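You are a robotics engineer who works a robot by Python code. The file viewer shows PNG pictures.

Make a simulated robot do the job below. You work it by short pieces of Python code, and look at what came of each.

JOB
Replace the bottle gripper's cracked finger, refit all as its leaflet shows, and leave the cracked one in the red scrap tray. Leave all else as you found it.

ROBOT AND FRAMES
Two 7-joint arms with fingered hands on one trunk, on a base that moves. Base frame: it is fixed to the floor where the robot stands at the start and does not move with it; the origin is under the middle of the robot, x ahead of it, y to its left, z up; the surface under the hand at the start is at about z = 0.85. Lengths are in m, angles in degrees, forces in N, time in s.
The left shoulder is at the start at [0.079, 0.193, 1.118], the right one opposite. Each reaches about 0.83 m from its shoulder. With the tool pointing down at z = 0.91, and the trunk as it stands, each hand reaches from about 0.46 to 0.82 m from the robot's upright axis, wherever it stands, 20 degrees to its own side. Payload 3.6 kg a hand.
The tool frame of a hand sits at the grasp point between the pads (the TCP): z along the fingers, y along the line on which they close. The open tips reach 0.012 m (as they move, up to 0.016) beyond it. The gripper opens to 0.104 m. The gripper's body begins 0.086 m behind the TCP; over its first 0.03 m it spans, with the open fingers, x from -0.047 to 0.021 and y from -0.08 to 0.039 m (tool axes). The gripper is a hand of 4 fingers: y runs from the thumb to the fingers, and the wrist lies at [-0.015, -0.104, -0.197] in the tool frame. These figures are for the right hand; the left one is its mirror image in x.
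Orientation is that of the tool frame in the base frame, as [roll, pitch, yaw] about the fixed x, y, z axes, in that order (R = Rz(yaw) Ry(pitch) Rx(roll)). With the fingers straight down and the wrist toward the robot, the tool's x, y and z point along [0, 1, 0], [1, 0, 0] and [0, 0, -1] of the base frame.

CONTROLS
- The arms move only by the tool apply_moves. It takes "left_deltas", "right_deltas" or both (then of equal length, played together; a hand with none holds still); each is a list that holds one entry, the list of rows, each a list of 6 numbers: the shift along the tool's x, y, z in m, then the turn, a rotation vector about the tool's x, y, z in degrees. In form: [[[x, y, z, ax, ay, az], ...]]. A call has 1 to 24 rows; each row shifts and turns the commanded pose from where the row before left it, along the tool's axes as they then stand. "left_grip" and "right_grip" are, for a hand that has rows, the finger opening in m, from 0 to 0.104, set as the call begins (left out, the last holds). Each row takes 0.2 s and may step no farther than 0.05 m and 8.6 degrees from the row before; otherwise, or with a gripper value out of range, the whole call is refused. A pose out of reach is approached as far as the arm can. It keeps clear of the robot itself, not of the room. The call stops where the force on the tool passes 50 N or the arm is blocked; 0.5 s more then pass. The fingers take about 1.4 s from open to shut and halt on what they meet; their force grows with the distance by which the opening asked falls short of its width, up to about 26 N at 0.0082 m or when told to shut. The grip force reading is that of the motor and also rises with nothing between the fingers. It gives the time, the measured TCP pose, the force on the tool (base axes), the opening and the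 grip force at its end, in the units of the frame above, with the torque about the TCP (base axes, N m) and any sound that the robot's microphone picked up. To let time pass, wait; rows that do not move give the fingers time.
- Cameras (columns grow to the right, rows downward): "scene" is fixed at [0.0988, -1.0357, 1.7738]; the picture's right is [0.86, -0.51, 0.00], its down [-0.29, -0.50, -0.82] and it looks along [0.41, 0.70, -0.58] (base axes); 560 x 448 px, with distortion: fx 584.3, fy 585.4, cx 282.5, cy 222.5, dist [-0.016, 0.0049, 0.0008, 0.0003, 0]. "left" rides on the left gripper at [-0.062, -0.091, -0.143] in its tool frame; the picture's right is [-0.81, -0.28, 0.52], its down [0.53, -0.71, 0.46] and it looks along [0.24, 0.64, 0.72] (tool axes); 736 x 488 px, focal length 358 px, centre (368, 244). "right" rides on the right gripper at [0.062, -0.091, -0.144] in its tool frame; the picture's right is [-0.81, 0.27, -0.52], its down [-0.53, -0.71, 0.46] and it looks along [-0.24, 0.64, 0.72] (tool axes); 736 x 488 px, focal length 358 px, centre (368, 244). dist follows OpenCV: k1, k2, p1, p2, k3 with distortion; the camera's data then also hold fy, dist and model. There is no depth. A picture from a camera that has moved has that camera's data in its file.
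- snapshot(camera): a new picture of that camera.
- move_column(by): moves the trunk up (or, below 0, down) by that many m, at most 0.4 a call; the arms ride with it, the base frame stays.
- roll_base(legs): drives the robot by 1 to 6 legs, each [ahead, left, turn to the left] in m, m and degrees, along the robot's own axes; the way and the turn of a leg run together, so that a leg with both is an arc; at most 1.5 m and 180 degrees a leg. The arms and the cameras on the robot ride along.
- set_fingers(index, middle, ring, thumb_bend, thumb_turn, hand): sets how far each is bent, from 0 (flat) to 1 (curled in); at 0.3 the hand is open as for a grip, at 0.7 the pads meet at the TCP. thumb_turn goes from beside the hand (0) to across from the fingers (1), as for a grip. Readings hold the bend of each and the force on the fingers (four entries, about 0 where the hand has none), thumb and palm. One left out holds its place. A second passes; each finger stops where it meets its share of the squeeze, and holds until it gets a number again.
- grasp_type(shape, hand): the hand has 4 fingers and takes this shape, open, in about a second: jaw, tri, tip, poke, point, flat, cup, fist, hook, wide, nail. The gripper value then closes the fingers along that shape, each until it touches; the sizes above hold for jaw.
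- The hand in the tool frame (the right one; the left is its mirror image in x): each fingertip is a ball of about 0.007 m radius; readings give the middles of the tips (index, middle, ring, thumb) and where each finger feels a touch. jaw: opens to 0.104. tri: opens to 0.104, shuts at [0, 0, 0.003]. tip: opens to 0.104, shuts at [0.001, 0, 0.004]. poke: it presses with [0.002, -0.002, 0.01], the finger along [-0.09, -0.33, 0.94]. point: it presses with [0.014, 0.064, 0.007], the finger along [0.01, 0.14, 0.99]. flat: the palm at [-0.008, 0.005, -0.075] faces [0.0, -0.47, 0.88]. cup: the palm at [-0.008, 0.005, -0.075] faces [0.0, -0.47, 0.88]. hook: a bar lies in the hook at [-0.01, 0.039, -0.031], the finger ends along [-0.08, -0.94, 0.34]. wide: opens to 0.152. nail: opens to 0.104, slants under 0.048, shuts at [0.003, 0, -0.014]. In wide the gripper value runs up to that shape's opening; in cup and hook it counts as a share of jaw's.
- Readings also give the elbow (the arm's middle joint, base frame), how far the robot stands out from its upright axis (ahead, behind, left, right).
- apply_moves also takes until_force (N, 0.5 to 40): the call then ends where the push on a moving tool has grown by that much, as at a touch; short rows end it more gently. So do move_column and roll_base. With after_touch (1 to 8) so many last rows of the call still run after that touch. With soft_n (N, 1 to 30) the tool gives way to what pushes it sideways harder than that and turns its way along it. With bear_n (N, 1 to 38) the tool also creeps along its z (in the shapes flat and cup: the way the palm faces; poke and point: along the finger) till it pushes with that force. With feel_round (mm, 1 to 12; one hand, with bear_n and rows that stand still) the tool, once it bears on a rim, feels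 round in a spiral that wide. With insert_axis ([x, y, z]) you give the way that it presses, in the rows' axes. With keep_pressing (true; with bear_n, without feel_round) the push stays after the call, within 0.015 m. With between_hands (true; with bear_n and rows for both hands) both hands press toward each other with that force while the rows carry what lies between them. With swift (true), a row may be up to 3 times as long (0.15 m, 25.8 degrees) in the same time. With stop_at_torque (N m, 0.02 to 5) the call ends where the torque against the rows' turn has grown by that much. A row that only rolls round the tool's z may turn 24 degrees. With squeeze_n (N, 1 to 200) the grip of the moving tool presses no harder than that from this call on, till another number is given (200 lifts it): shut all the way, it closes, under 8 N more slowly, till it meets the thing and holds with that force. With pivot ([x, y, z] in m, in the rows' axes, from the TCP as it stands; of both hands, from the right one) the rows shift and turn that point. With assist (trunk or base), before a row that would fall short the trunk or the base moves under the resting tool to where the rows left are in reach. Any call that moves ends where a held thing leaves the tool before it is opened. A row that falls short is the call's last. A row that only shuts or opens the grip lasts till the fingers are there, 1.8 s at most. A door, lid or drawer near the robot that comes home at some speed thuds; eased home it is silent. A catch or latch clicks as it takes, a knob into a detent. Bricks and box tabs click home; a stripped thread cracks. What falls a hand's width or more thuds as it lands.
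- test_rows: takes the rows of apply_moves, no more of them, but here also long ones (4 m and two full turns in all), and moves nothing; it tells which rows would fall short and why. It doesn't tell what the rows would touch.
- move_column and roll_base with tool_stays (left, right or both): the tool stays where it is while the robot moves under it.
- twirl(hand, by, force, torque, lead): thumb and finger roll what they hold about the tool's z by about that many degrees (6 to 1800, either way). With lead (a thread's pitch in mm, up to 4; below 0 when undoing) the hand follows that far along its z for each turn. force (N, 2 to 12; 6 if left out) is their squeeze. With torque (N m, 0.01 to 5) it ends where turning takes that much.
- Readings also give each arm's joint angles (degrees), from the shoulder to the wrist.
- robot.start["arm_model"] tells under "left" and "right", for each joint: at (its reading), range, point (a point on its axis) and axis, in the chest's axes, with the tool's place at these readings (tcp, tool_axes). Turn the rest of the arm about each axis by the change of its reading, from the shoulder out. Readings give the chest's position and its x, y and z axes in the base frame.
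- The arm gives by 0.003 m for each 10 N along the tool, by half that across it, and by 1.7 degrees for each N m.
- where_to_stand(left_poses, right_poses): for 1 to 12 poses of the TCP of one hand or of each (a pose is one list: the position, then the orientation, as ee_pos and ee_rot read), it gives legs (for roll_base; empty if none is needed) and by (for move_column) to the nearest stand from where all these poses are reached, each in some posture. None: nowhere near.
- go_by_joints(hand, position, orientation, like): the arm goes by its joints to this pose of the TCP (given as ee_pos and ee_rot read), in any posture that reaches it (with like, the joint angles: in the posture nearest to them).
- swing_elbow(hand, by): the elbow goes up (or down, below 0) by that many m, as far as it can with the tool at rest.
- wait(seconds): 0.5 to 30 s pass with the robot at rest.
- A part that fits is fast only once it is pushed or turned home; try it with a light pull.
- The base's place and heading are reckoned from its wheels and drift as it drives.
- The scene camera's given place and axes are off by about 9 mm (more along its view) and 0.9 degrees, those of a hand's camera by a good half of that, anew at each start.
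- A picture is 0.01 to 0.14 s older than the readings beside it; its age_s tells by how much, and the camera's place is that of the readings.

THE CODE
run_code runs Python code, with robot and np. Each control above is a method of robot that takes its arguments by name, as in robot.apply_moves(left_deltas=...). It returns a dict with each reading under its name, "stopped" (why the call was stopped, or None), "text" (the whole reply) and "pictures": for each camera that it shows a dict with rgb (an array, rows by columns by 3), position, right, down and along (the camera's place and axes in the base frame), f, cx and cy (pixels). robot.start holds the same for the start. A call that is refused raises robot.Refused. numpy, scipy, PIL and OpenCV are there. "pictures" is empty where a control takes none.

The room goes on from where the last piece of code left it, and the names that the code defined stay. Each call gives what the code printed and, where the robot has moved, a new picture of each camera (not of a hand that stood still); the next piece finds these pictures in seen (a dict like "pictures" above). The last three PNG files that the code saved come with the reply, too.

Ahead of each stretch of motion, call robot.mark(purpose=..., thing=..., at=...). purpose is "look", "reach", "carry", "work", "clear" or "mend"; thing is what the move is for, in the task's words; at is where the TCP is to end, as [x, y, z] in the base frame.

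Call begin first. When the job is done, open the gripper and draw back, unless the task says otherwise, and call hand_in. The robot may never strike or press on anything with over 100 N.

Request:
begin()

```text
The code runs in /workdir/runs/start0.
time: 0.0
left_ee_pos: [0.4981, 0.0816, 1.2577]
left_ee_rot: [179.9, 0.0, 89.9]
left_contact_force: [-0.4, 0.2, 0.2]
left_moment: [0.0, 0.01, -0.02]
left_grip_width: 0.1035
left_gripper_force: 0.0
left_shape: jaw
left_bend: [0.3, 0.3, 0.3, 0.3, 0.97]
left_finger forces: [0.0, 0.0, 0.1, 0.0, 0.0, 0.0]
left_fingertips: [[-0.0059, 0.0584, 0.0031], [0.0114, 0.0591, 0.0036], [0.0277, 0.0599, -0.0006], [0.0001, -0.0591, 0.0021]]
left_joint angles: [148.8, 25.6, -60.0, 88.1, -100.7, 115.0, -122.2]
left_elbow: [0.3333, 0.3015, 1.2628]
right_ee_pos: [0.3876, -0.4212, 1.1776]
right_ee_rot: [179.9, 0.0, 90.0]
right_contact_force: [-1.0, 0.3, -0.6]
right_moment: [-0.04, 0.0, -0.03]
right_grip_width: 0.1034
right_gripper_force: 0.2
right_shape: jaw
right_bend: [0.3, 0.3, 0.3, 0.3, 0.97]
right_finger forces: [0.0, 0.1, 0.0, 0.0, 0.0, 0.0]
right_fingertips: [[0.0066, 0.0578, 0.0027], [-0.0117, 0.0582, 0.004], [-0.0278, 0.0589, -0.0004], [0.0003, -0.0588, 0.0019]]
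right_joint angles: [35.4, 94.6, 45.4, 105.8, 97.0, -100.5, 19.4]
right_elbow: [0.0922, -0.5029, 1.1646]
trunk travel left (down, up): [-0.35, 0.186]
robot x, y, heading: [-0.0019, -0.0002, 0.0]
stands out: [0.574, 0.273, 0.381, 0.564]
chest position: [0.0618, 0.0001, 1.1266]
chest axes: [[0.8515, 0.0, -0.5243], [0.0, 1.0, 0.0], [0.5243, 0.0, 0.8515]]
at 0 s; pictures: scene, right, left
```

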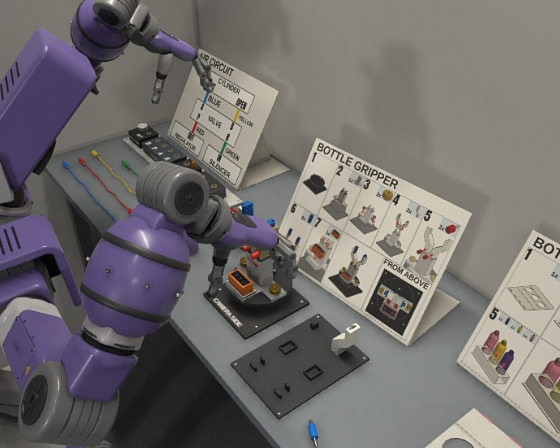

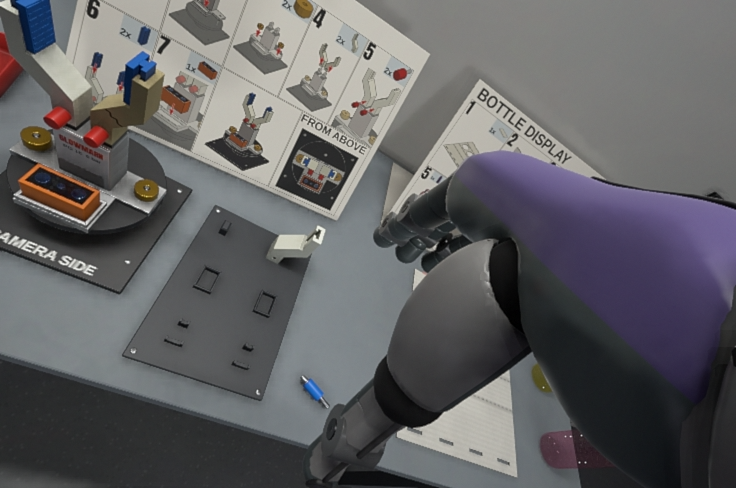

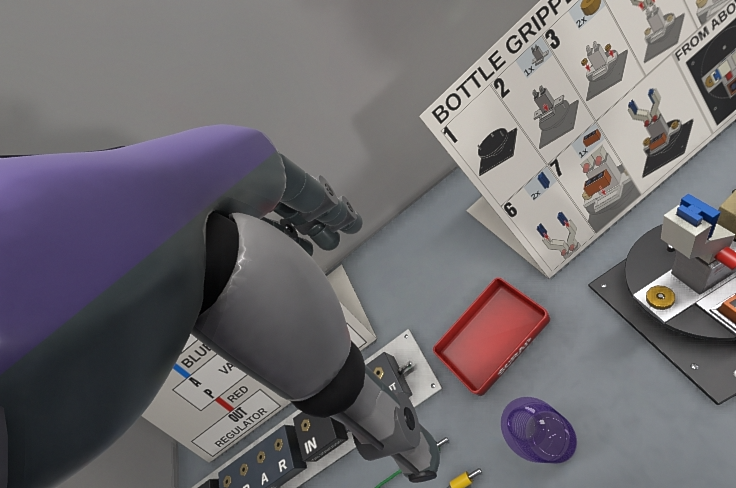

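```python
from PIL import Image
import cv2
P=robot.start['pictures']
for k,v in P.items():
    print(k,{a:(np.round(b,4) if not a=='rgb' else b.shape) if not isinstance(b,str) else b for a,b in v.items()})
def crop(p,box,s,name):
    im=Image.fromarray(p['rgb'] if isinstance(p,dict) else p).crop(box)
    im=im.resize((int(im.width*s),int(im.height*s)),Image.LANCZOS); im.save(name)
crop(P['scene'],(260,120,490,360),5,'a.png')
crop(P['right'],(0,0,440,260),3.4,'b.png')
crop(P['left'],(410,0,736,320),4,'c.png')
print(robot.start.keys()); print(robot.start['arm_model'])
```

```text
scene {'position': array([ 0.0988, -1.0357,  1.7738]), 'right': array([ 0.8626, -0.5059,  0.    ]), 'down': array([-0.2927, -0.4992, -0.8156]), 'along': array([ 0.4126,  0.7035, -0.5787]), 'f': np.float64(584.3), 'cx': np.float64(282.5), 'cy': np.float64(222.5), 'fy': np.float64(585.4), 'dist': array([-0.016 ,  0.0049,  0.0008,  0.0003,  0.    ]), 'model': 'radial', 'age_s': np.float64(0.113), 'rgb': (448, 560, 3)}
right {'position': array([ 0.2962, -0.3592,  1.3211]), 'right': array([ 0.274 , -0.81  ,  0.5185]), 'down': array([-0.714 , -0.5325, -0.4546]), 'along': array([ 0.6443, -0.2456, -0.7243]), 'f': np.float64(358.5), 'cx': np.float64(368.0), 'cy': np.float64(244.0), 'age_s': np.float64(0.124), 'rgb': (488, 736, 3)}
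left {'position': array([0.407 , 0.0191, 1.4021]), 'right': array([-0.2738, -0.8103, -0.518 ]), 'down': array([-0.7148,  0.5318, -0.4541]), 'along': array([ 0.6434,  0.2459, -0.7249]), 'f': np.float64(358.5), 'cx': np.float64(368.0), 'cy': np.float64(244.0), 'age_s': np.float64(0.139), 'rgb': (488, 736, 3)}
dict_keys(['stopped', 'text', 'time', 'left_ee_pos', 'left_ee_rot', 'left_contact_force', 'left_moment', 'left_grip_width', 'left_gripper_force', 'left_shape', 'left_bend', 'left_finger forces', 'left_fingertips', 'left_joint angles', 'left_elbow', 'right_ee_pos', 'right_ee_rot', 'right_contact_force', 'right_moment', 'right_grip_width', 'right_gripper_force', 'right_shape', 'right_bend', 'right_finger forces', 'right_fingertips', 'right_joint angles', 'right_elbow', 'trunk travel left (down, up)', 'robot x, y, heading', 'stands out', 'chest position', 'chest axes', 'pictures', 'arm_model'])
{'left': {'at': [148.76, 25.6, -60.01, 88.14, -100.71, 115.03, -122.2], 'range': [[-66.0, 170.0], [-23.0, 147.0], [-147.0, 147.0], [2.0, 144.0], [-164.0, 164.0], [-115.0, 115.0], [-172.0, 172.0]], 'point': [[0.02, 0.1246, 0.0], [0.02, 0.1926, 0.0], [0.0638, 0.233, 0.0722], [0.1591, 0.3046, 0.2575], [0.1529, 0.2473, 0.335], [0.1102, 0.0972, 0.4533], [0.1614, 0.0972, 0.4333]], 'axis': [[0.0, -1.0, 0.0], [-0.855, 0.0, 0.5186], [-0.4677, -0.4321, -0.7711], [0.8525, -0.4508, -0.2645], [0.218, 0.7667, -0.6039], [0.3084, 0.5329, 0.7879], [-0.9312, 0.0, 0.3645]], 'slides': [False, False, False, False, False, False, False], 'tcp': [0.3026, 0.0822, 0.3401], 'tool_axes': [[0.0, 1.0, -0.0001], [0.8515, 0.0001, 0.5244], [0.5244, -0.0001, -0.8515]]}, 'right': {'at': [35.4, 94.59, 45.36, 105.8, 97.05, -100.5, 19.38], 'range': [[-66.0, 170.0], [-23.0, 147.0], [-147.0, 147.0], [2.0, 144.0], [-164.0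, 164.0], [-115.0, 115.0], [-172.0, 172.0]], 'point': [[0.02, -0.1246, 0.0], [0.02, -0.1926, 0.0], [0.0157, -0.2859, 0.0061], [0.0103, -0.502, 0.0491], [0.0258, -0.4994, 0.1445], [0.0588, -0.4355, 0.3266], [0.11, -0.4356, 0.3066]], 'axis': [[0.0, -1.0, 0.0], [-0.8152, 0.0, -0.5792], [-0.0463, -0.9968, 0.0652], [-0.9857, 0.0562, 0.1588], [0.1685, 0.3262, 0.9302], [0.1204, -0.9434, 0.309], [0.9312, -0.0005, -0.3645]], 'slides': [False, False, False, False, False, False, False], 'tcp': [0.2511, -0.4206, 0.2134], 'tool_axes': [[0.0005, 1.0, -0.0001], [0.8515, -0.0004, 0.5244], [0.5244, -0.0003, -0.8515]]}}
at 0 s; pictures: a.png, b.png, c.png
```

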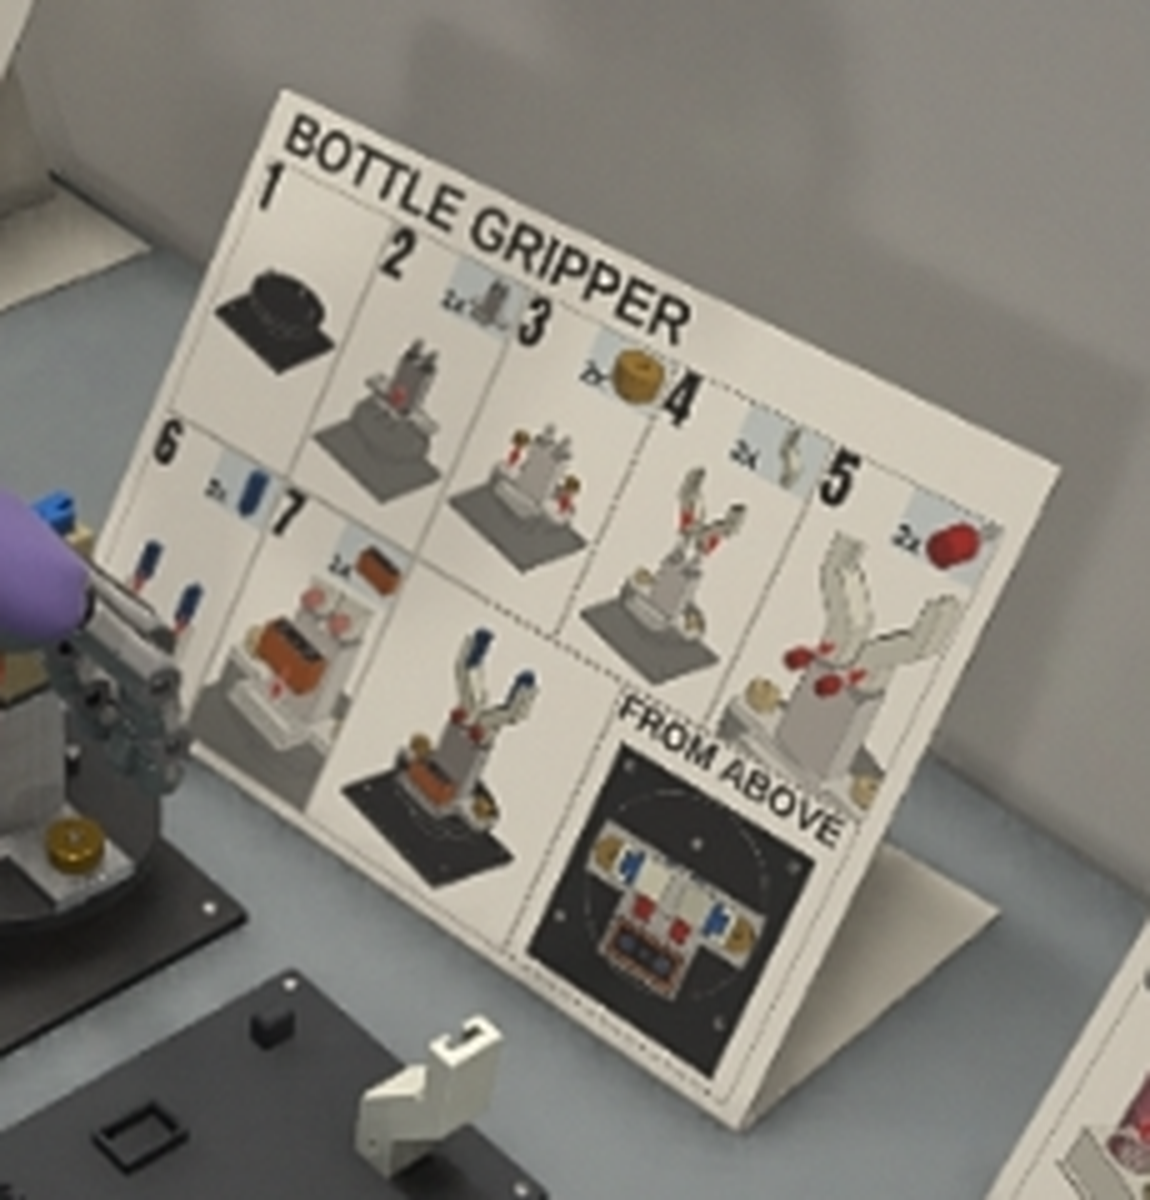

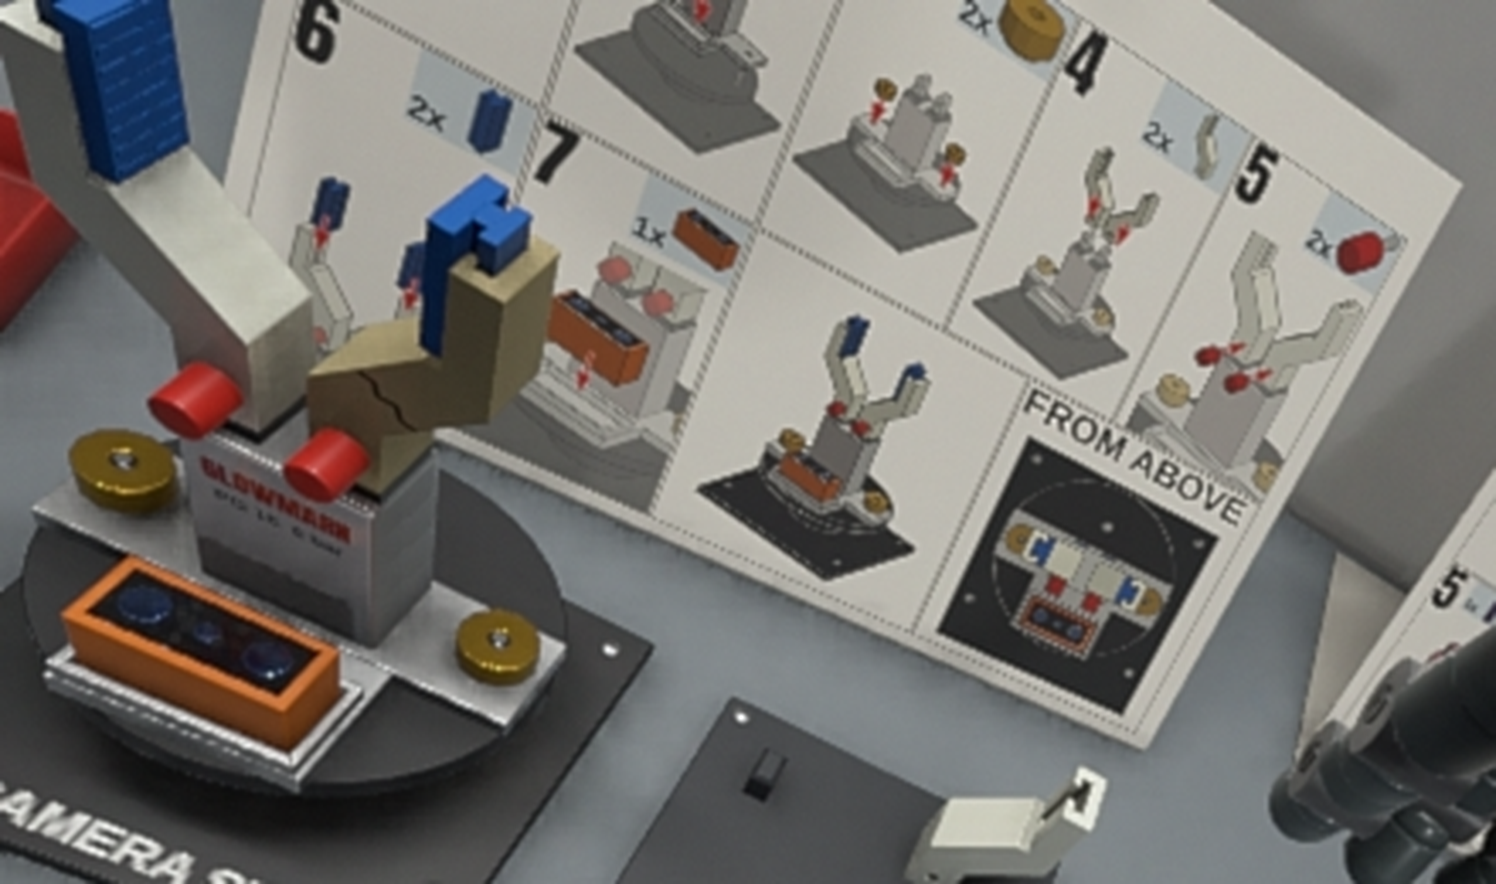

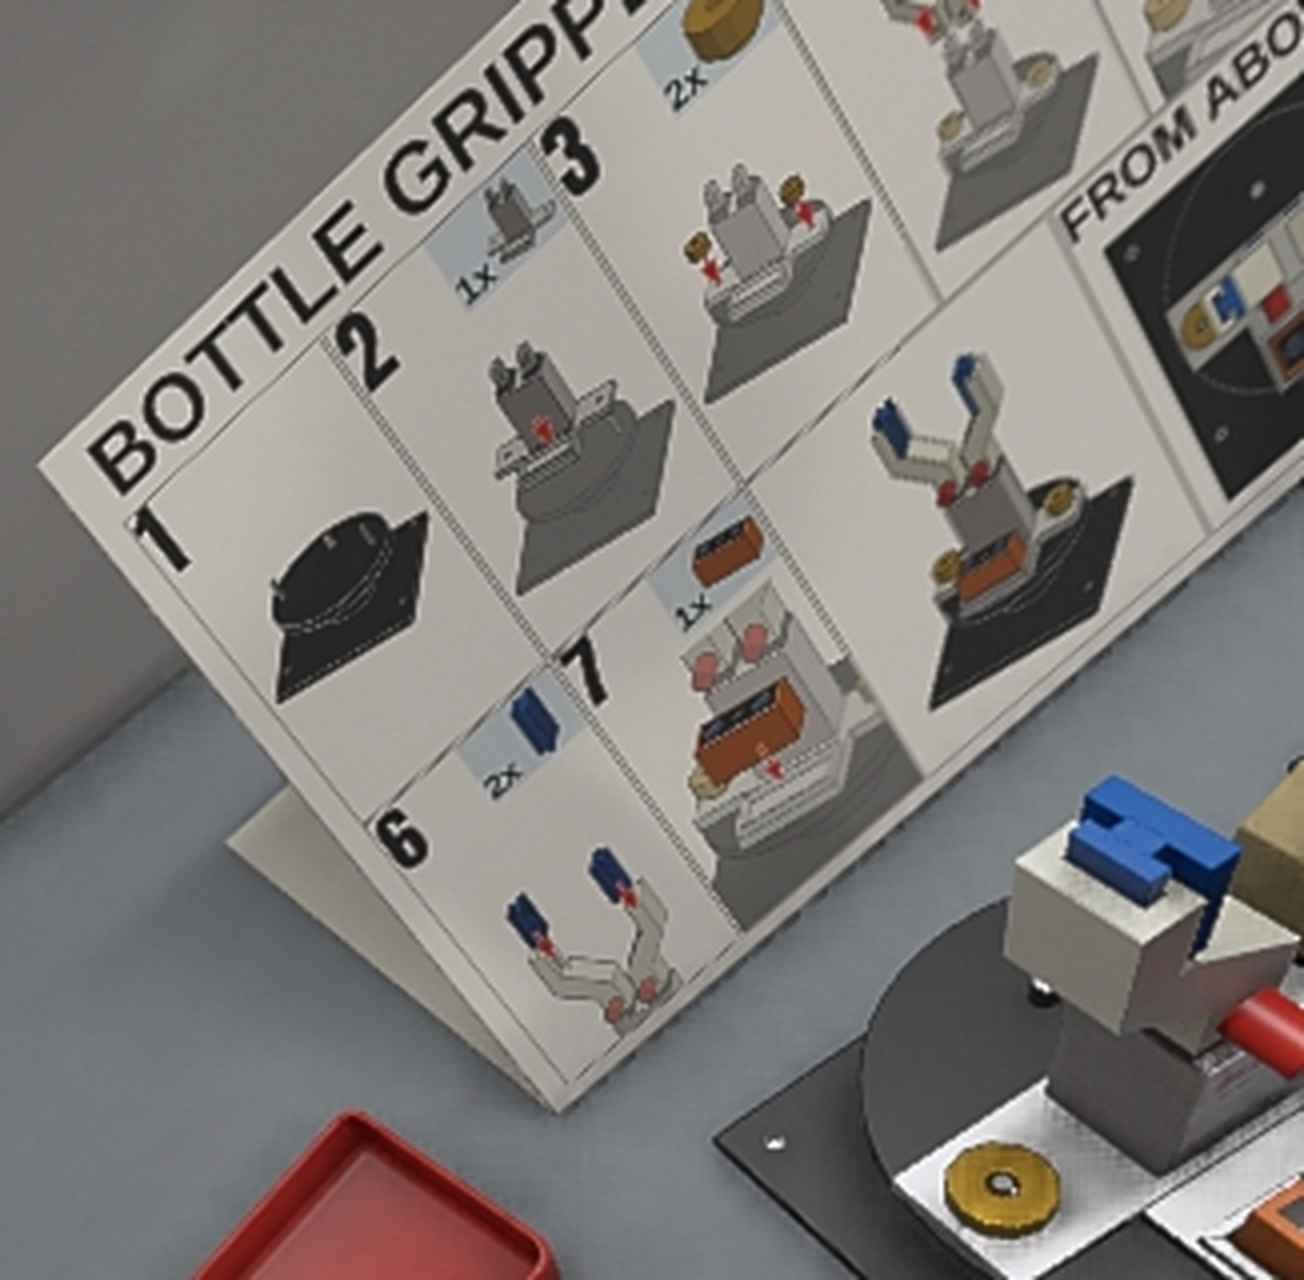

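```python
def snap(cam,n=1):
    ps=[robot.snapshot(camera=cam)['pictures'][cam] for i in range(n)]
    p=dict(ps[-1]); p['rgb']=np.mean([q['rgb'].astype(float) for q in ps],0).round().astype(np.uint8); return p
from PIL import ImageDraw
def gcrop(p,box,s,name,step=10,pts=None,gamma=1.0,lines=None):
    a=p['rgb'] if isinstance(p,dict) else p
    if gamma!=1.0: a=(255*(a/255.)**gamma).astype(np.uint8)
    im=Image.fromarray(a).crop(box)
    im=im.resize((int(im.width*s),int(im.height*s)),Image.BICUBIC)
    d=ImageDraw.Draw(im)
    # pixel centre coordinates: u -> (u-box0+0.5)*s
    for u in range((box[0]//step+1)*step,box[2],step):
        x=(u-box[0]+.5)*s; d.line([(x,0),(x,8)],fill=(255,255,0)); d.text((x+2,8),str(u),fill=(255,255,0))
    for v in range((box[1]//step+1)*step,box[3],step):
        y=(v-box[1]+.5)*s; d.line([(0,y),(8,y)],fill=(255,255,0)); d.text((10,y-5),str(v),fill=(255,255,0))
    if pts is not None:
        for u,v in pts:
            x=(u-box[0]+.5)*s;y=(v-box[1]+.5)*s; d.ellipse([x-2,y-2,x+2,y+2],fill=(0,255,0))
    if lines is not None:
        for (u,v),(u2,v2) in lines:
            d.line([((u-box[0]+.5)*s,(v-box[1]+.5)*s),((u2-box[0]+.5)*s,(v2-box[1]+.5)*s)],fill=(0,255,0))
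    im.save(name)
S0=snap('scene',8);R0=snap('right',8);L0=snap('left',8)
gcrop(S0,(195,190,385,430),6,'a.png',gamma=.8)
gcrop(R0,(0,0,200,300),5,'b.png',gamma=.8)
gcrop(R0,(110,190,340,410),6,'c.png',gamma=.7)
```

```text
at 0 s; pictures: a.png, b.png, c.png
```

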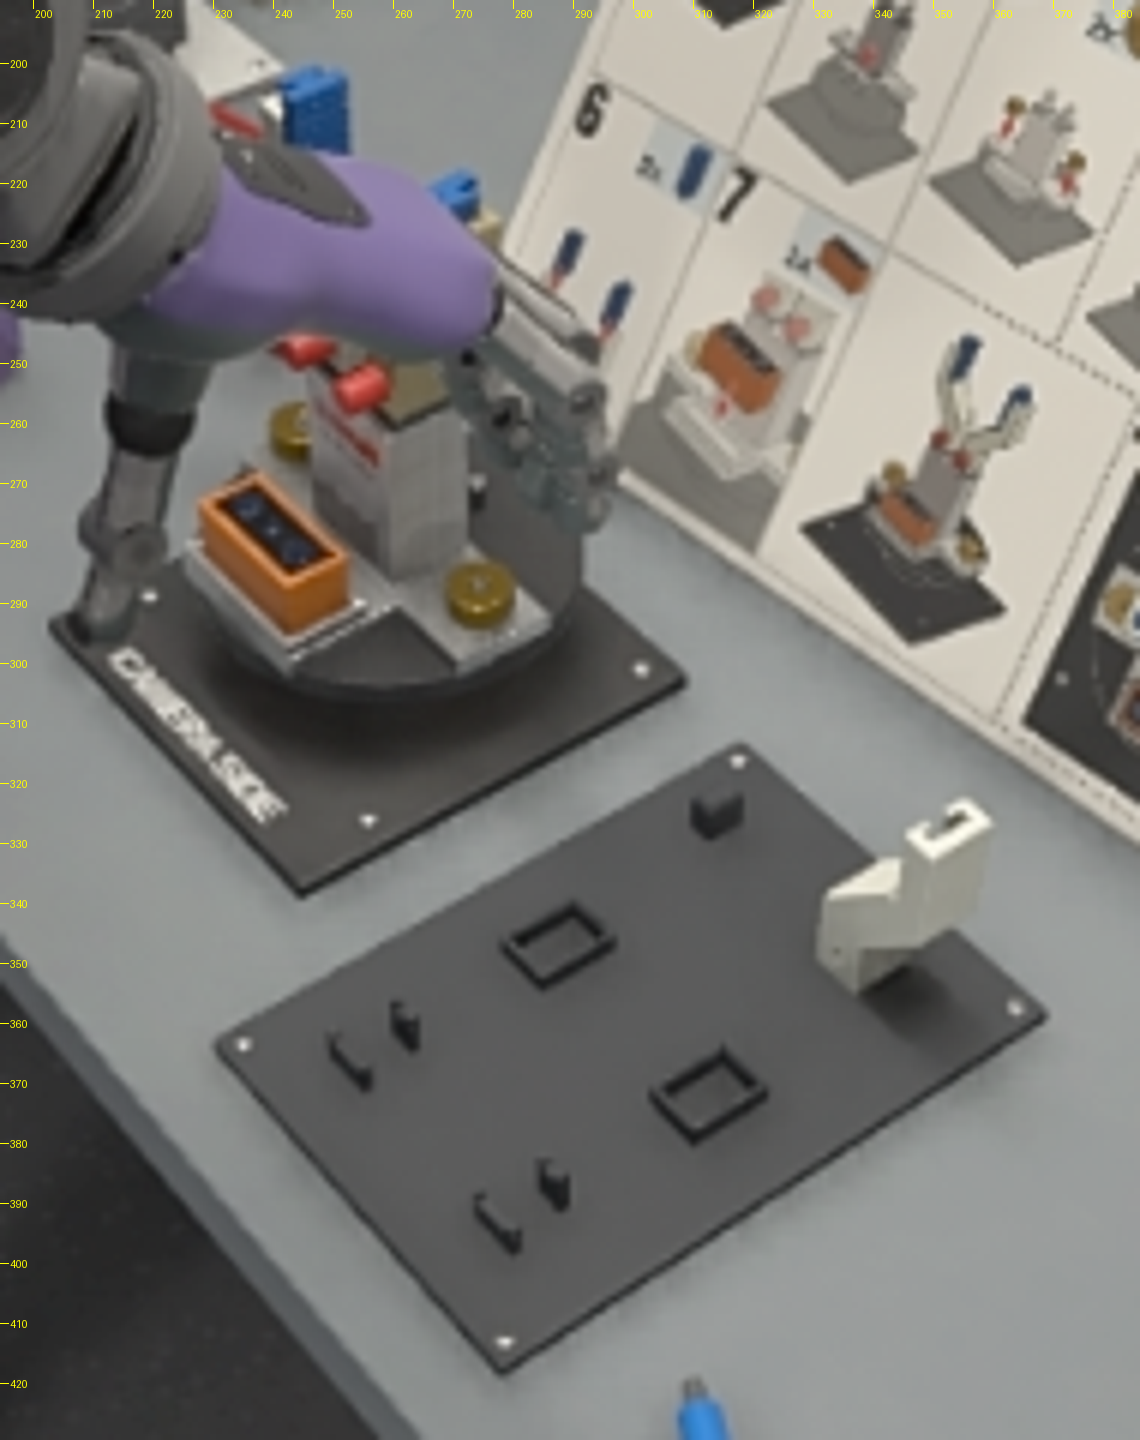

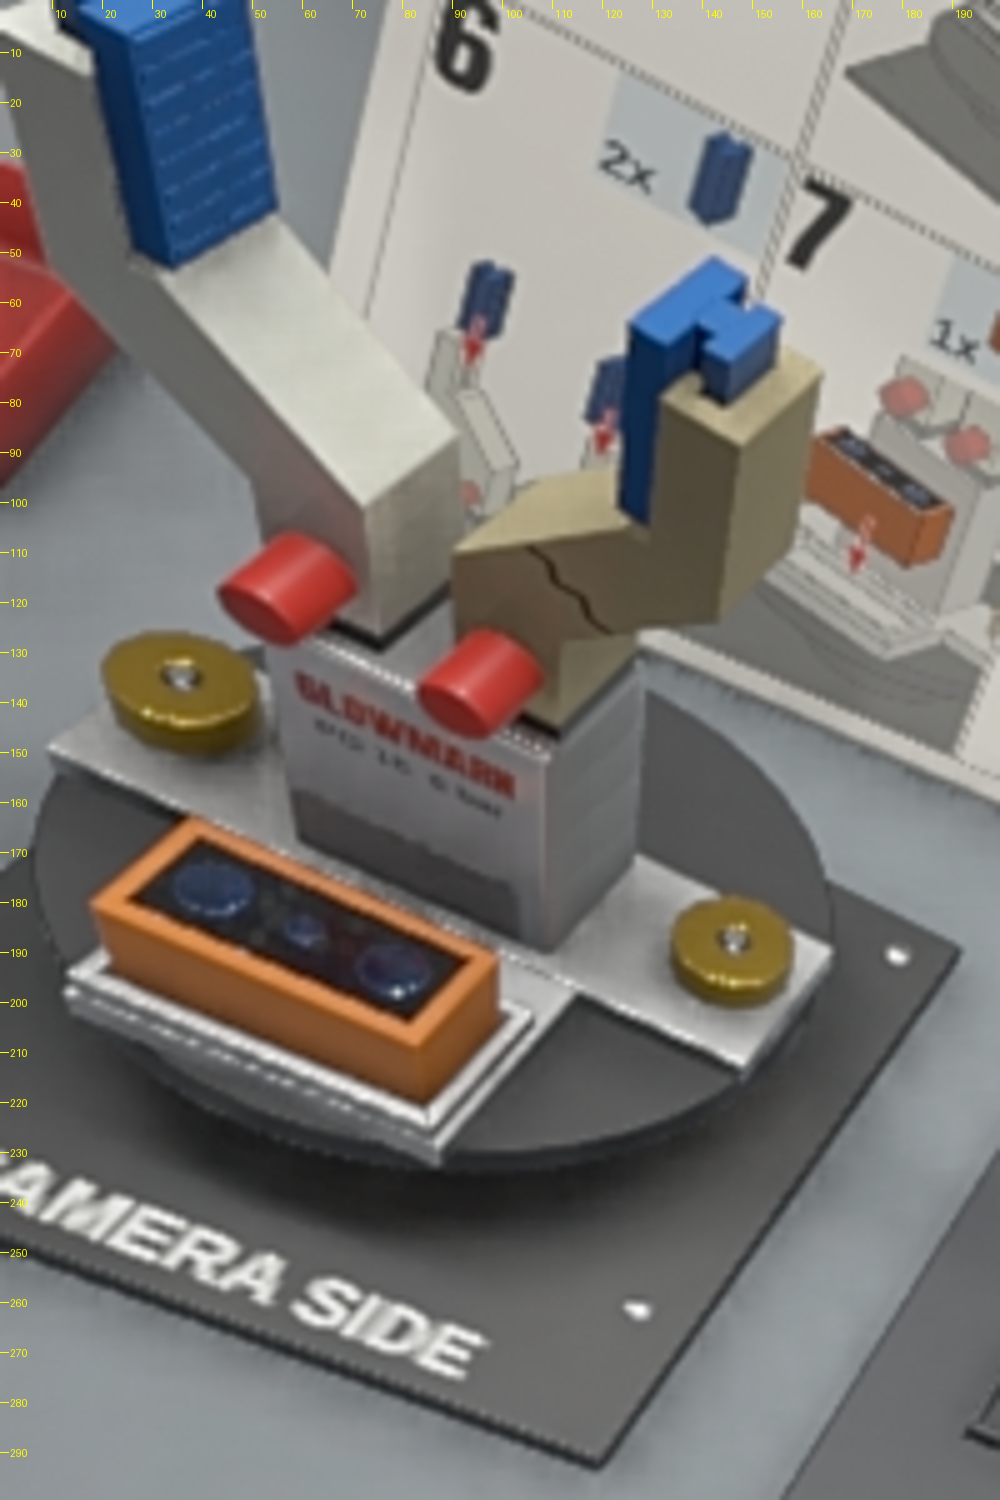

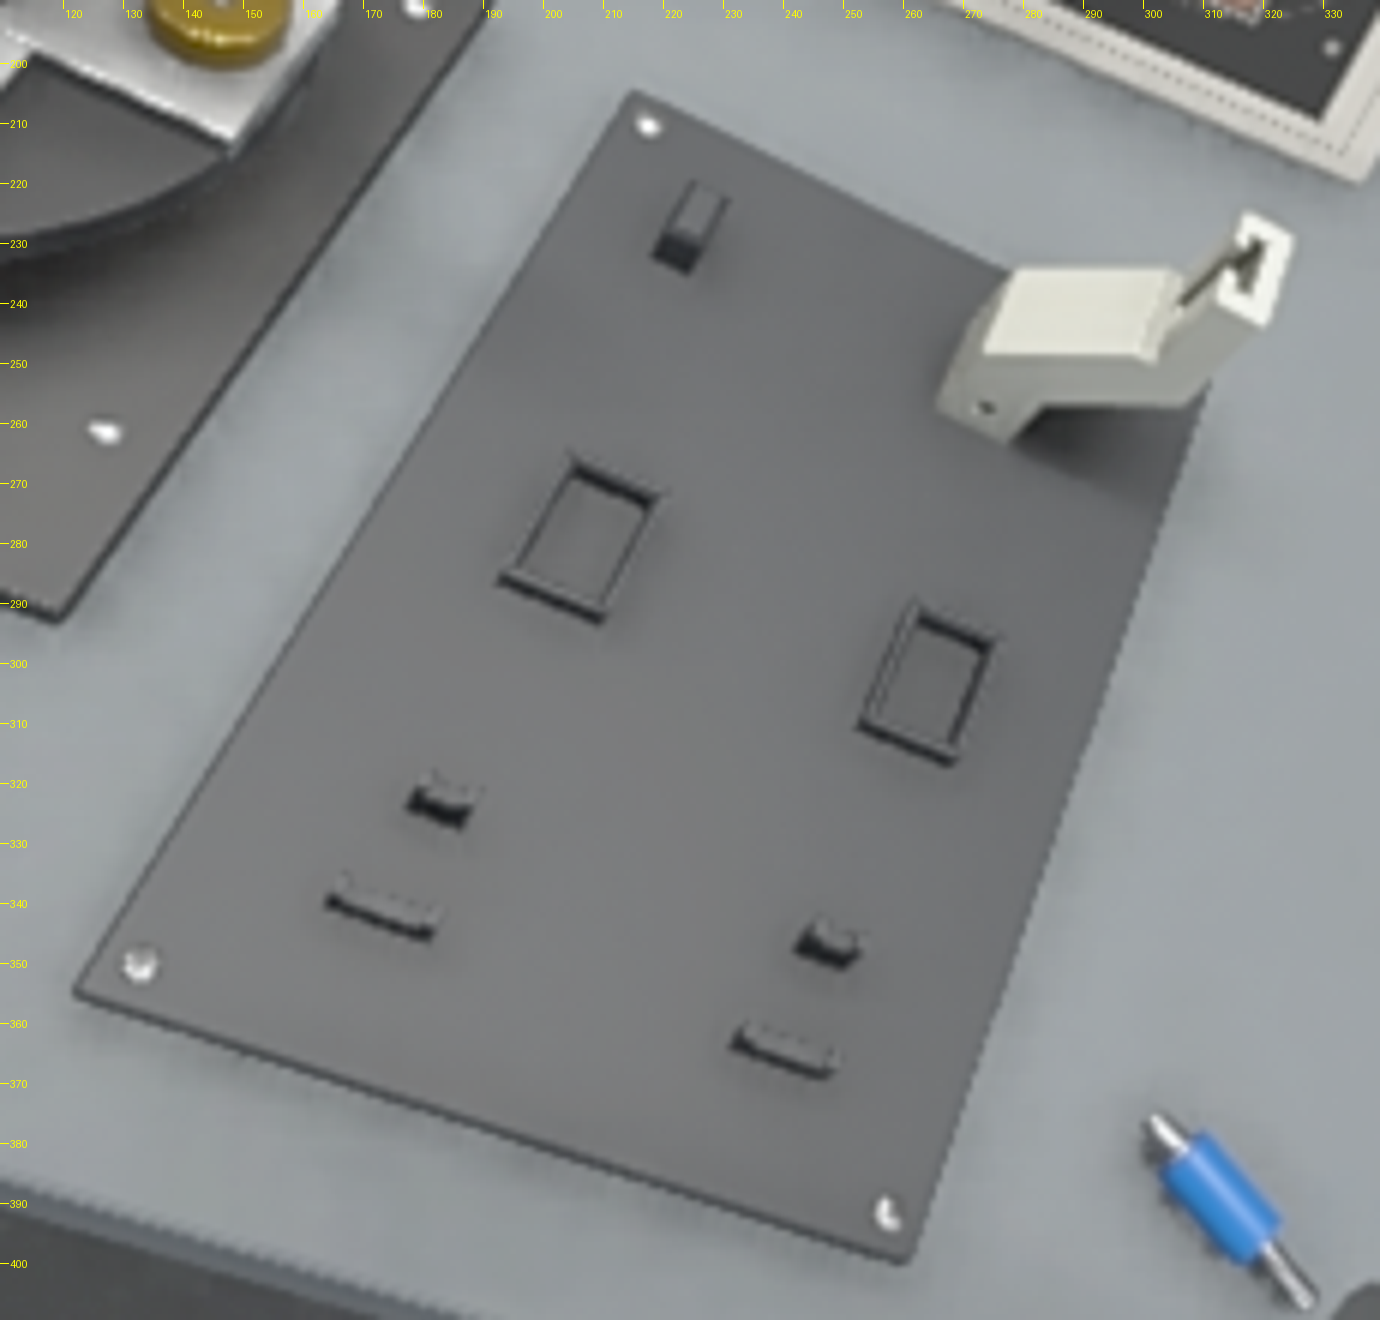

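```python
gcrop(L0,(576,170,736,410),6,'a.png',gamma=.8)
gcrop(L0,(420,260,600,480),5,'b.png',gamma=.8)
gcrop(R0,(100,40,180,160),11,'c.png',gamma=.8)
```

```text
at 0 s; pictures: a.png, b.png, c.png
```

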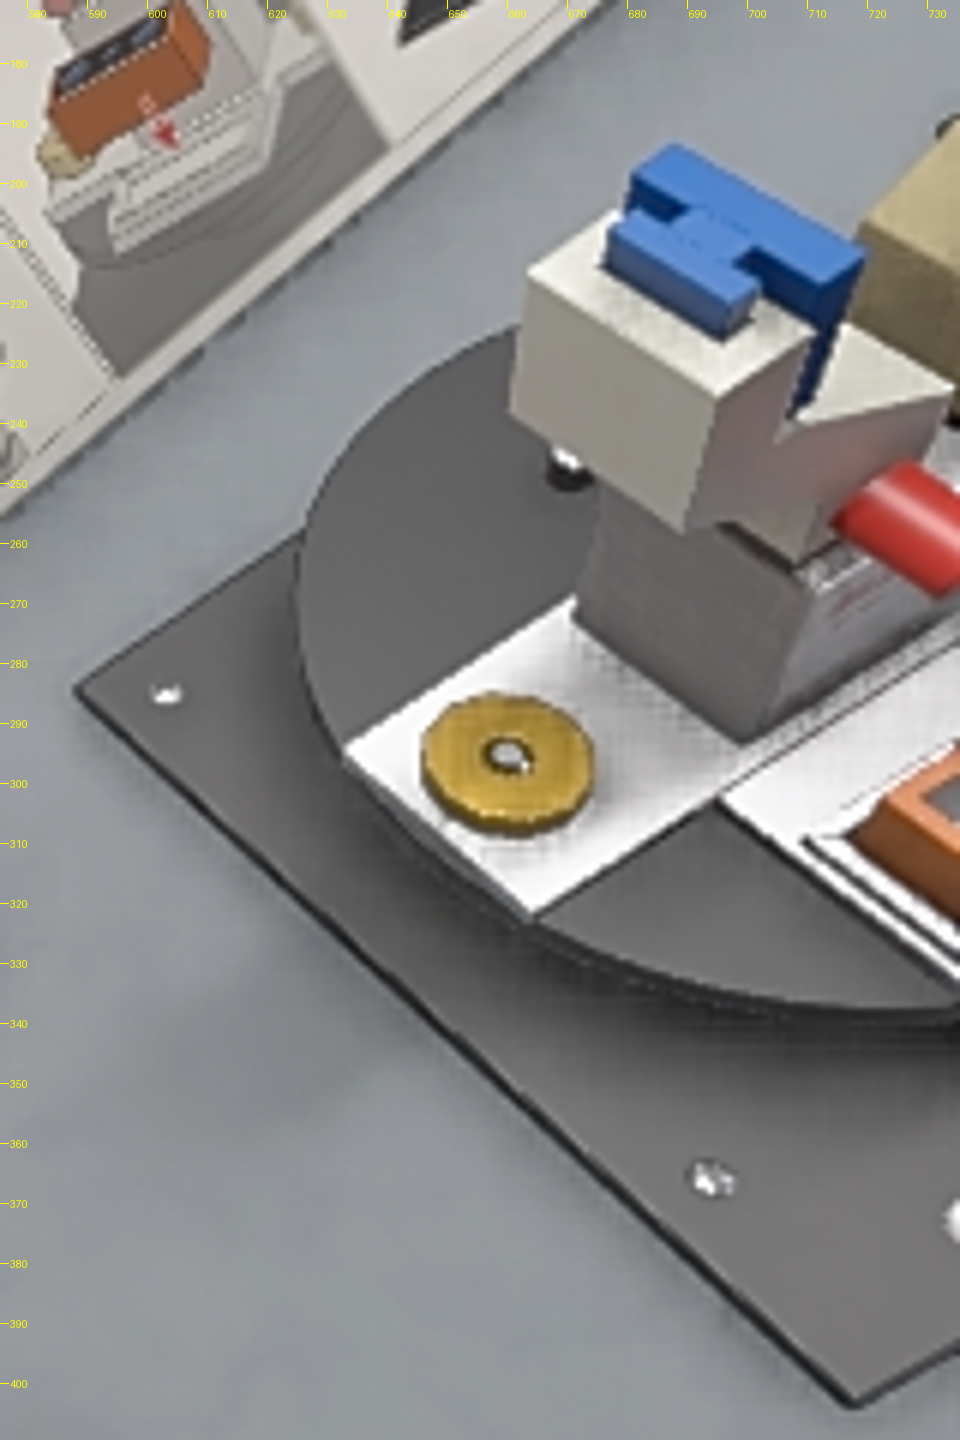

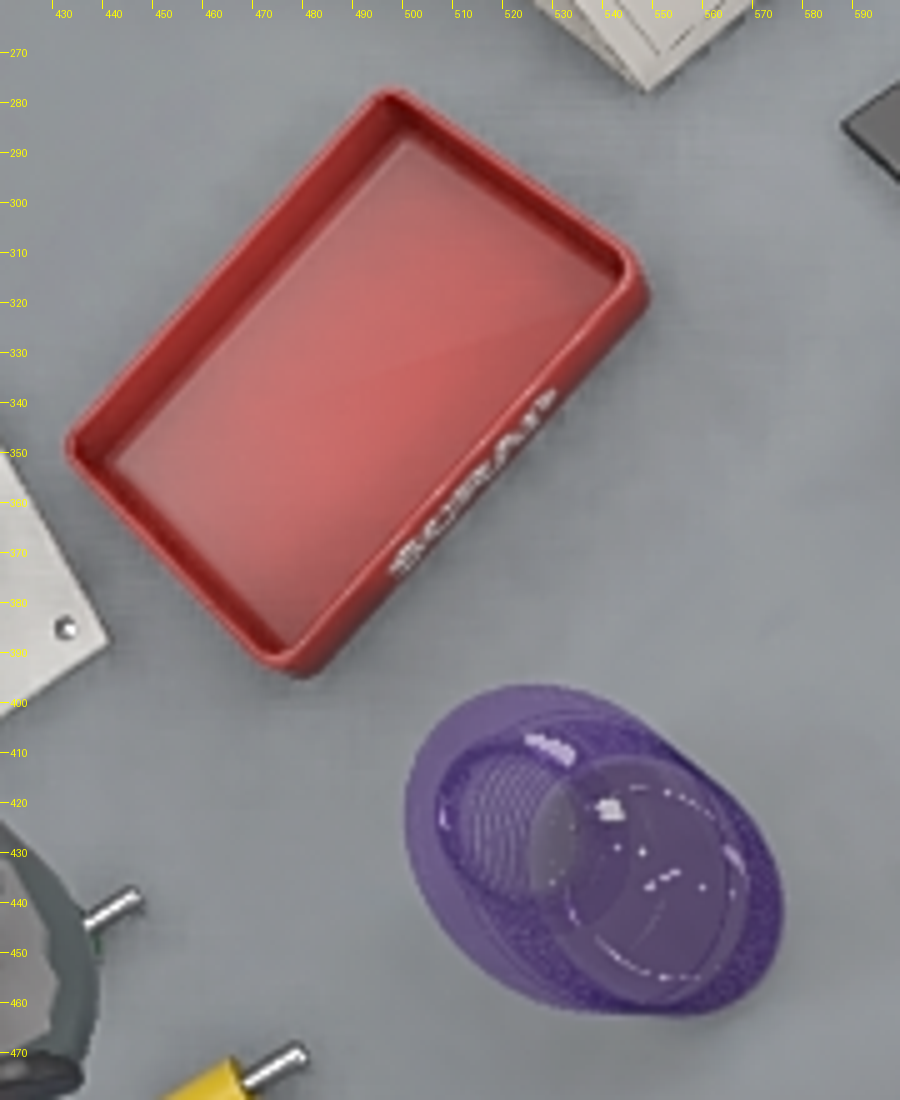

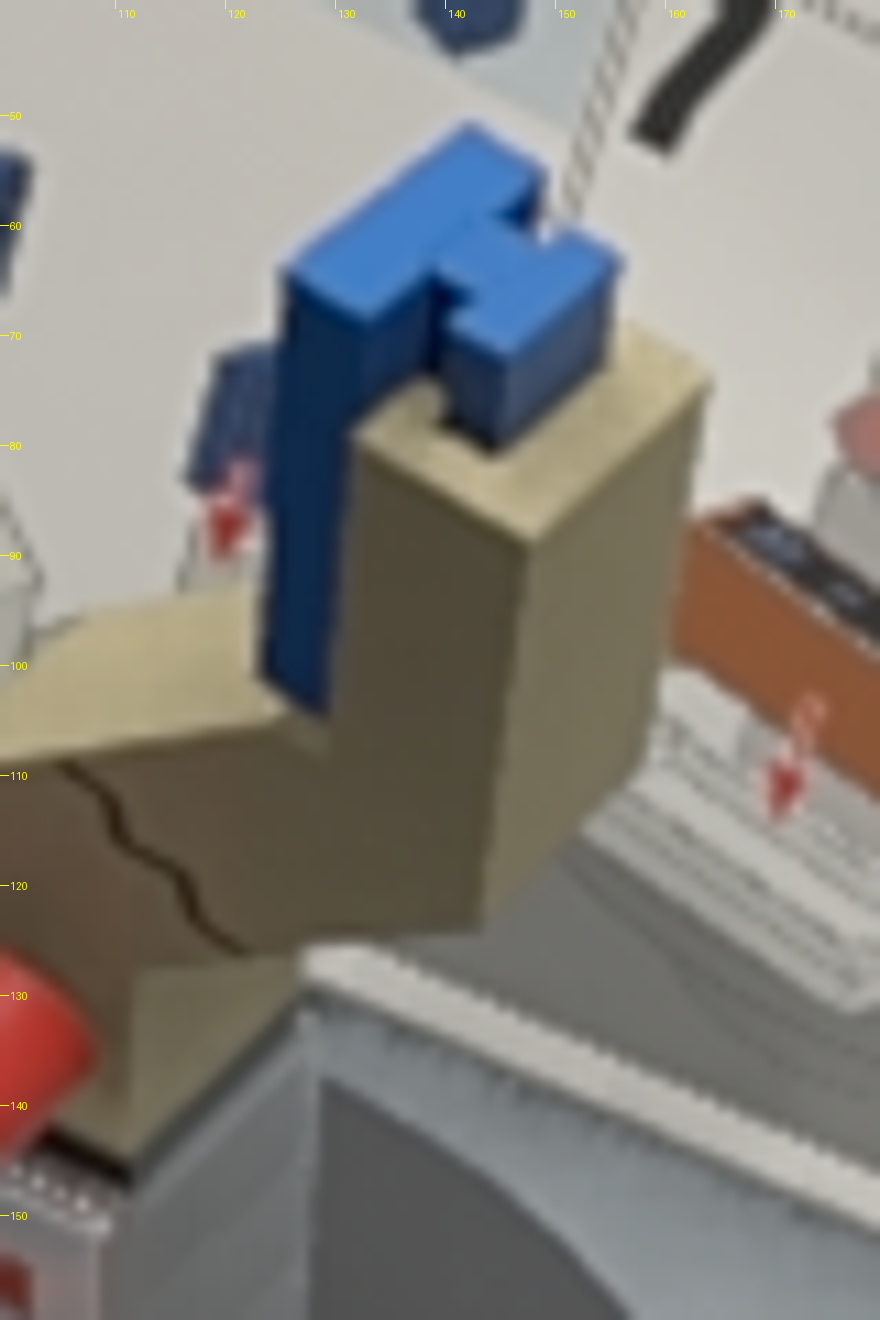

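```python
from scipy.spatial.transform import Rotation as Rot
from scipy.optimize import least_squares
np.set_printoptions(precision=4,suppress=True,linewidth=160)
CAL={'scene':np.zeros(6),'right':np.zeros(6),'left':np.zeros(6)}
IM={'S0':('scene',S0),'R0':('right',R0),'L0':('left',L0)}
def campose(name,cal=None):
    cam,p=IM[name]; c=(cal or CAL)[cam]
    M=np.array([p['right'],p['down'],p['along']],float).T
    U,_,Vt=np.linalg.svd(M); M=U@Vt
    return np.array(p['position'])+M@c[3:], M@Rot.from_rotvec(c[:3]).as_matrix(), p
def proj(name,X,cal=None):
    o,M,p=campose(name,cal); q=(np.atleast_2d(X)-o)@M
    x=q[:,0]/q[:,2];y=q[:,1]/q[:,2]
    if 'dist' in p:
        k1,k2,p1,p2,k3=p['dist']; r=x*x+y*y; f=1+k1*r+k2*r*r+k3*r**3
        x,y=x*f+2*p1*x*y+p2*(r+2*x*x), y*f+p1*(r+2*y*y)+2*p2*x*y
    off=0 if 'dist' in p else -0.5
    return np.c_[p['f']*x+p['cx']+off,p.get('fy',p['f'])*y+p['cy']+off].squeeze()
def ray(name,uv):
    o,M,p=campose(name)
    off=0 if 'dist' in p else -0.5
    K=np.array([[p['f'],0,p['cx']+off],[0,p.get('fy',p['f']),p['cy']+off],[0,0,1.]])
    xy=cv2.undistortPoints(np.array([[uv]],float),K,np.array(p.get('dist',[0,0,0,0,0]),float)).ravel()
    d=M@np.r_[xy,1]; return o,d/np.linalg.norm(d)
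def onplane(name,uv,val,ax=2):
    o,d=ray(name,uv); return o+d*(val-o[ax])/d[ax]
def tri(obs):
    A=np.zeros((3,3));b=np.zeros(3)
    for n,uv in obs.items():
        o,d=ray(n,uv);Q=np.eye(3)-np.outer(d,d);A+=Q;b+=Q@o
    return np.linalg.solve(A,b)
def px(box,s): return lambda x,y:(box[0]+x/s-.5,box[1]+y/s-.5)
s=px((195,190),6); rb=px((0,0),5); rc=px((110,190),6); la=px((576,170),6); rd=px((100,40),11)
sl=px((260,120),5); rl=px((0,0),3.4); ll=px((410,0),4)
OBS={
'matFL':{'S0':s(738,761),'R0':rc(648,125)},
'matNL':{'S0':s(243,1045),'R0':rc(140,965)},
'matNR':{'S0':s(505,1342),'R0':rc(887,1214)},
'matcNL':{'S0':s(214,1044),'R0':rc(74,988)},
'matcNR':{'S0':s(502,1371),'R0':rc(908,1260)},
'matcFL':{'S0':s(742,741),'R0':rc(632,89)},
'bFR':{'S0':s(641,669),'R0':rb(897,955)},
'bNR':{'S0':s(368,820),'R0':rb(637,1309)},
'bNL':{'S0':s(149,596),'L0':la(711,1178)},
'bcNL':{'S0':s(49,623),'L0':la(853,1403)},
'bcNR':{'S0':s(302,890),'R0':rb(598,1463)},
'bcFR':{'S0':s(687,679),'R0':rb(961,950)},
'nutR':{'S0':s(479,583),'R0':rb(735,938)},
'nutL':{'L0':la(507,754),'R0':rb(181,676)},
'flNL':{'L0':la(530,912),'R0':rb(47,746)},
'flNR':{'S0':s(459,661),'R0':rb(744,1066)},
'flFR':{'S0':s(551,617),'R0':rb(833,951)},
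'camNL':{'S0':s(198,500),'R0':rb(91,902)},
'camNR':{'S0':s(289,595),'R0':rb(421,1044)},
'camFR':{'S0':s(348,562),'R0':rb(498,959)},
'camFL':{'S0':s(255,472),'R0':rb(190,817),'L0':la(877,793)},
'LfTopNO':{'L0':la(718,396),'R0':rb(-20,40)},
'LpadNI':{'L0':la(866,254),'R0':rb(127,39)},
'LfKnee':{'L0':la(952,388),'R0':rb(363,506)},
'nfTopNO':{'S0':s(930,862),'R0':rc(1264,326)},
'nfTopFO':{'S0':s(993,821),'R0':rc(1295,237)},
'nfTopFI':{'S0':s(966,798),'R0':rc(1247,211)},
'nfTopNI':{'S0':s(906,834),'R0':rc(1216,299)},
'nfBotNO':{'S0':s(857,994),'R0':rc(1004,443)},
'nfKnee':{'S0':s(826,896),'R0':rc(984,351)},
'nfHole':{'S0':s(836,952),'R0':rc(987,407)},
'leafBR':{'S0':sl(742,1133),'R0':rl(1145,748)},
'leafTR':{'S0':sl(1060,467),'R0':rl(1463,183)},
'leafTL':{'S0':sl(283,88),'L0':ll(37,465)},
}
del OBS['LfTopNO']
def bundle(OBS,extra=None,sig=0.5):
    names=list(OBS); X0=np.array([tri(OBS[n]) for n in names]); cams=['scene','right','left']
    pr={'scene':np.r_[[np.radians(.55)]*3,.004,.004,.008],'right':np.r_[[np.radians(.33)]*3,.0025,.0025,.004],'left':np.r_[[np.radians(.33)]*3,.0025,.0025,.004]}
    byim={}
    for i,n in enumerate(names):
        for im,uv in OBS[n].items(): byim.setdefault(im,[]).append((i,uv))
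    def f(v):
        cal={c:v[6*i:6*i+6] for i,c in enumerate(cams)}; X=v[18:].reshape(-1,3); r=[cal[c]/pr[c] for c in cams]
        for im,l in byim.items():
            r.append(((proj(im,X[[i for i,_ in l]],cal)-np.array([u for _,u in l]))/sig).ravel())
        if extra: r.append(np.array(extra(dict(zip(names,X)),cal)))
        return np.concatenate(r)
    so=least_squares(f,np.r_[np.concatenate([CAL[c] for c in cams]),X0.ravel()],loss='soft_l1',x_scale=0.001)
    for i,c in enumerate(cams): CAL[c]=so.x[6*i:6*i+6]
    return dict(zip(names,so.x[18:].reshape(-1,3)))
def flat(X,names,s=.0005):
    z=np.array([X[n][2] for n in names]); return list((z-z.mean())/s)
def ex(X,cal): return flat(X,['matFL','matNL','matNR'])+flat(X,['matcFL','matcNL','matcNR'])+flat(X,['bFR','bNR','bNL'])+flat(X,['bcFR','bcNR','bcNL'])+flat(X,['nutR','nutL'])+flat(X,['flNL','flNR','flFR'])+flat(X,['camNL','camNR','camFR','camFL'])
X=bundle(OBS,ex)
for n in X: print(n,X[n],[np.round(proj(i,X[n])-u,1) for i,u in OBS[n].items()])
for c in CAL: print(c,np.degrees(CAL[c][:3]),CAL[c][3:])
```

```text
matFL [ 0.6138 -0.2862  0.854 ] [array([0. , 0.2]), array([-0. , -0.1])]
matNL [ 0.4001 -0.3124  0.8539] [array([0.1, 0. ]), array([-0.,  0.])]
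matNR [ 0.4179 -0.457   0.8539] [array([-0. , -0.1]), array([0., 0.])]
matcNL [ 0.3924 -0.3058  0.8529] [array([ 0. , -0.2]), array([0. , 0.1])]
matcNR [ 0.4121 -0.4652  0.853 ] [array([-0.,  0.]), array([ 0., -0.])]
matcFL [ 0.621  -0.2778  0.853 ] [array([0. , 0.2]), array([-0. , -0.1])]
bFR [ 0.6063 -0.2305  0.8574] [array([-0.1,  0.2]), array([ 0. , -0.1])]
bNR [ 0.4825 -0.2456  0.8573] [array([-0.2, -0.1]), array([ 0.1, -0. ])]
bNL [ 0.4652 -0.1011  0.8574] [array([0.1, 0.1]), array([-0.,  0.])]
bcNL [ 0.4269 -0.0936  0.8556] [array([0.1, 0.1]), array([-0. ,  0.1])]
bcNR [ 0.4477 -0.2619  0.8555] [array([-0.2, -0. ]), array([ 0.1, -0. ])]
bcFR [ 0.6201 -0.2414  0.8555] [array([-0. , -0.2]), array([0. , 0.1])]
nutR [ 0.5437 -0.2216  0.9228] [array([0.2, 0.1]), array([-0.1, -0. ])]
nutL [ 0.5296 -0.11    0.9227] [array([0.1, 0. ]), array([ 0. , -0.1])]
flNL [ 0.5084 -0.0984  0.9063] [array([-0.1, -0.3]), array([-0.2,  0.2])]
flNR [ 0.5256 -0.2379  0.9064] [array([0. , 0.3]), array([-0. , -0.1])]
flFR [ 0.5652 -0.2333  0.9063] [array([-0.3, -0.1]), array([ 0.2, -0. ])]
camNL [ 0.4705 -0.1454  0.9361] [array([0.3, 0.5]), array([-0.1, -0.1])]
camNR [ 0.4777 -0.2019  0.9359] [array([-0.1, -1.1]), array([0.1, 0.2])]
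camFR [ 0.5023 -0.1986  0.9359] [array([-0.3, -0.5]), array([0.1, 0.1])]
camFL [ 0.4958 -0.1422  0.9361] [array([0.5, 0.4]), array([ 0. , -0.1]), array([0. , 0.2])]
LpadNI [ 0.52   -0.1337  1.0867] [array([-0., -0.]), array([-0.,  0.])]
LfKnee [ 0.5226 -0.1604  1.0173] [array([-0., -0.]), array([-0.,  0.])]
nfTopNO [ 0.5917 -0.4279  0.9454] [array([ 0.2, -0.3]), array([-0.1,  0.2])]
nfTopFO [ 0.618  -0.4248  0.9463] [array([-0.,  0.]), array([ 0., -0.])]
nfTopFI [ 0.6165 -0.4123  0.9465] [array([ 0., -0.]), array([-0.,  0.])]
nfTopNI [ 0.5905 -0.4155  0.9464] [array([-0.1,  0.1]), array([ 0. , -0.1])]
nfBotNO [ 0.5883 -0.3987  0.8545] [array([-0.2,  0.2]), array([ 0.1, -0.2])]
nfKnee [ 0.5859 -0.3813  0.8881] [array([-0.1,  0.1]), array([ 0. , -0.1])]
nfHole [ 0.5853 -0.3898  0.8689] [array([-0.1,  0.1]), array([ 0. , -0.1])]
leafBR [ 0.7305 -0.4503  0.8517] [array([ 0.1, -0.2]), array([-0.1,  0.2])]
leafTR [ 0.8765 -0.4165  1.1157] [array([ 0. , -0.1]), array([-0. ,  0.1])]
leafTL [ 0.7829 -0.0049  1.1179] [array([ 0.1, -0.2]), array([0.1, 0.1])]
scene [-0.9439 -0.3768  0.133 ] [-0.0025 -0.0005  0.0003]
right [ 0.4319  0.1138 -0.0056] [ 0.0042 -0.0007  0.0003]
left [-0.1831 -0.0116  0.3259] [0.0002 0.0019 0.0031]
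at 0 s; pictures: none, as the robot has not moved
```

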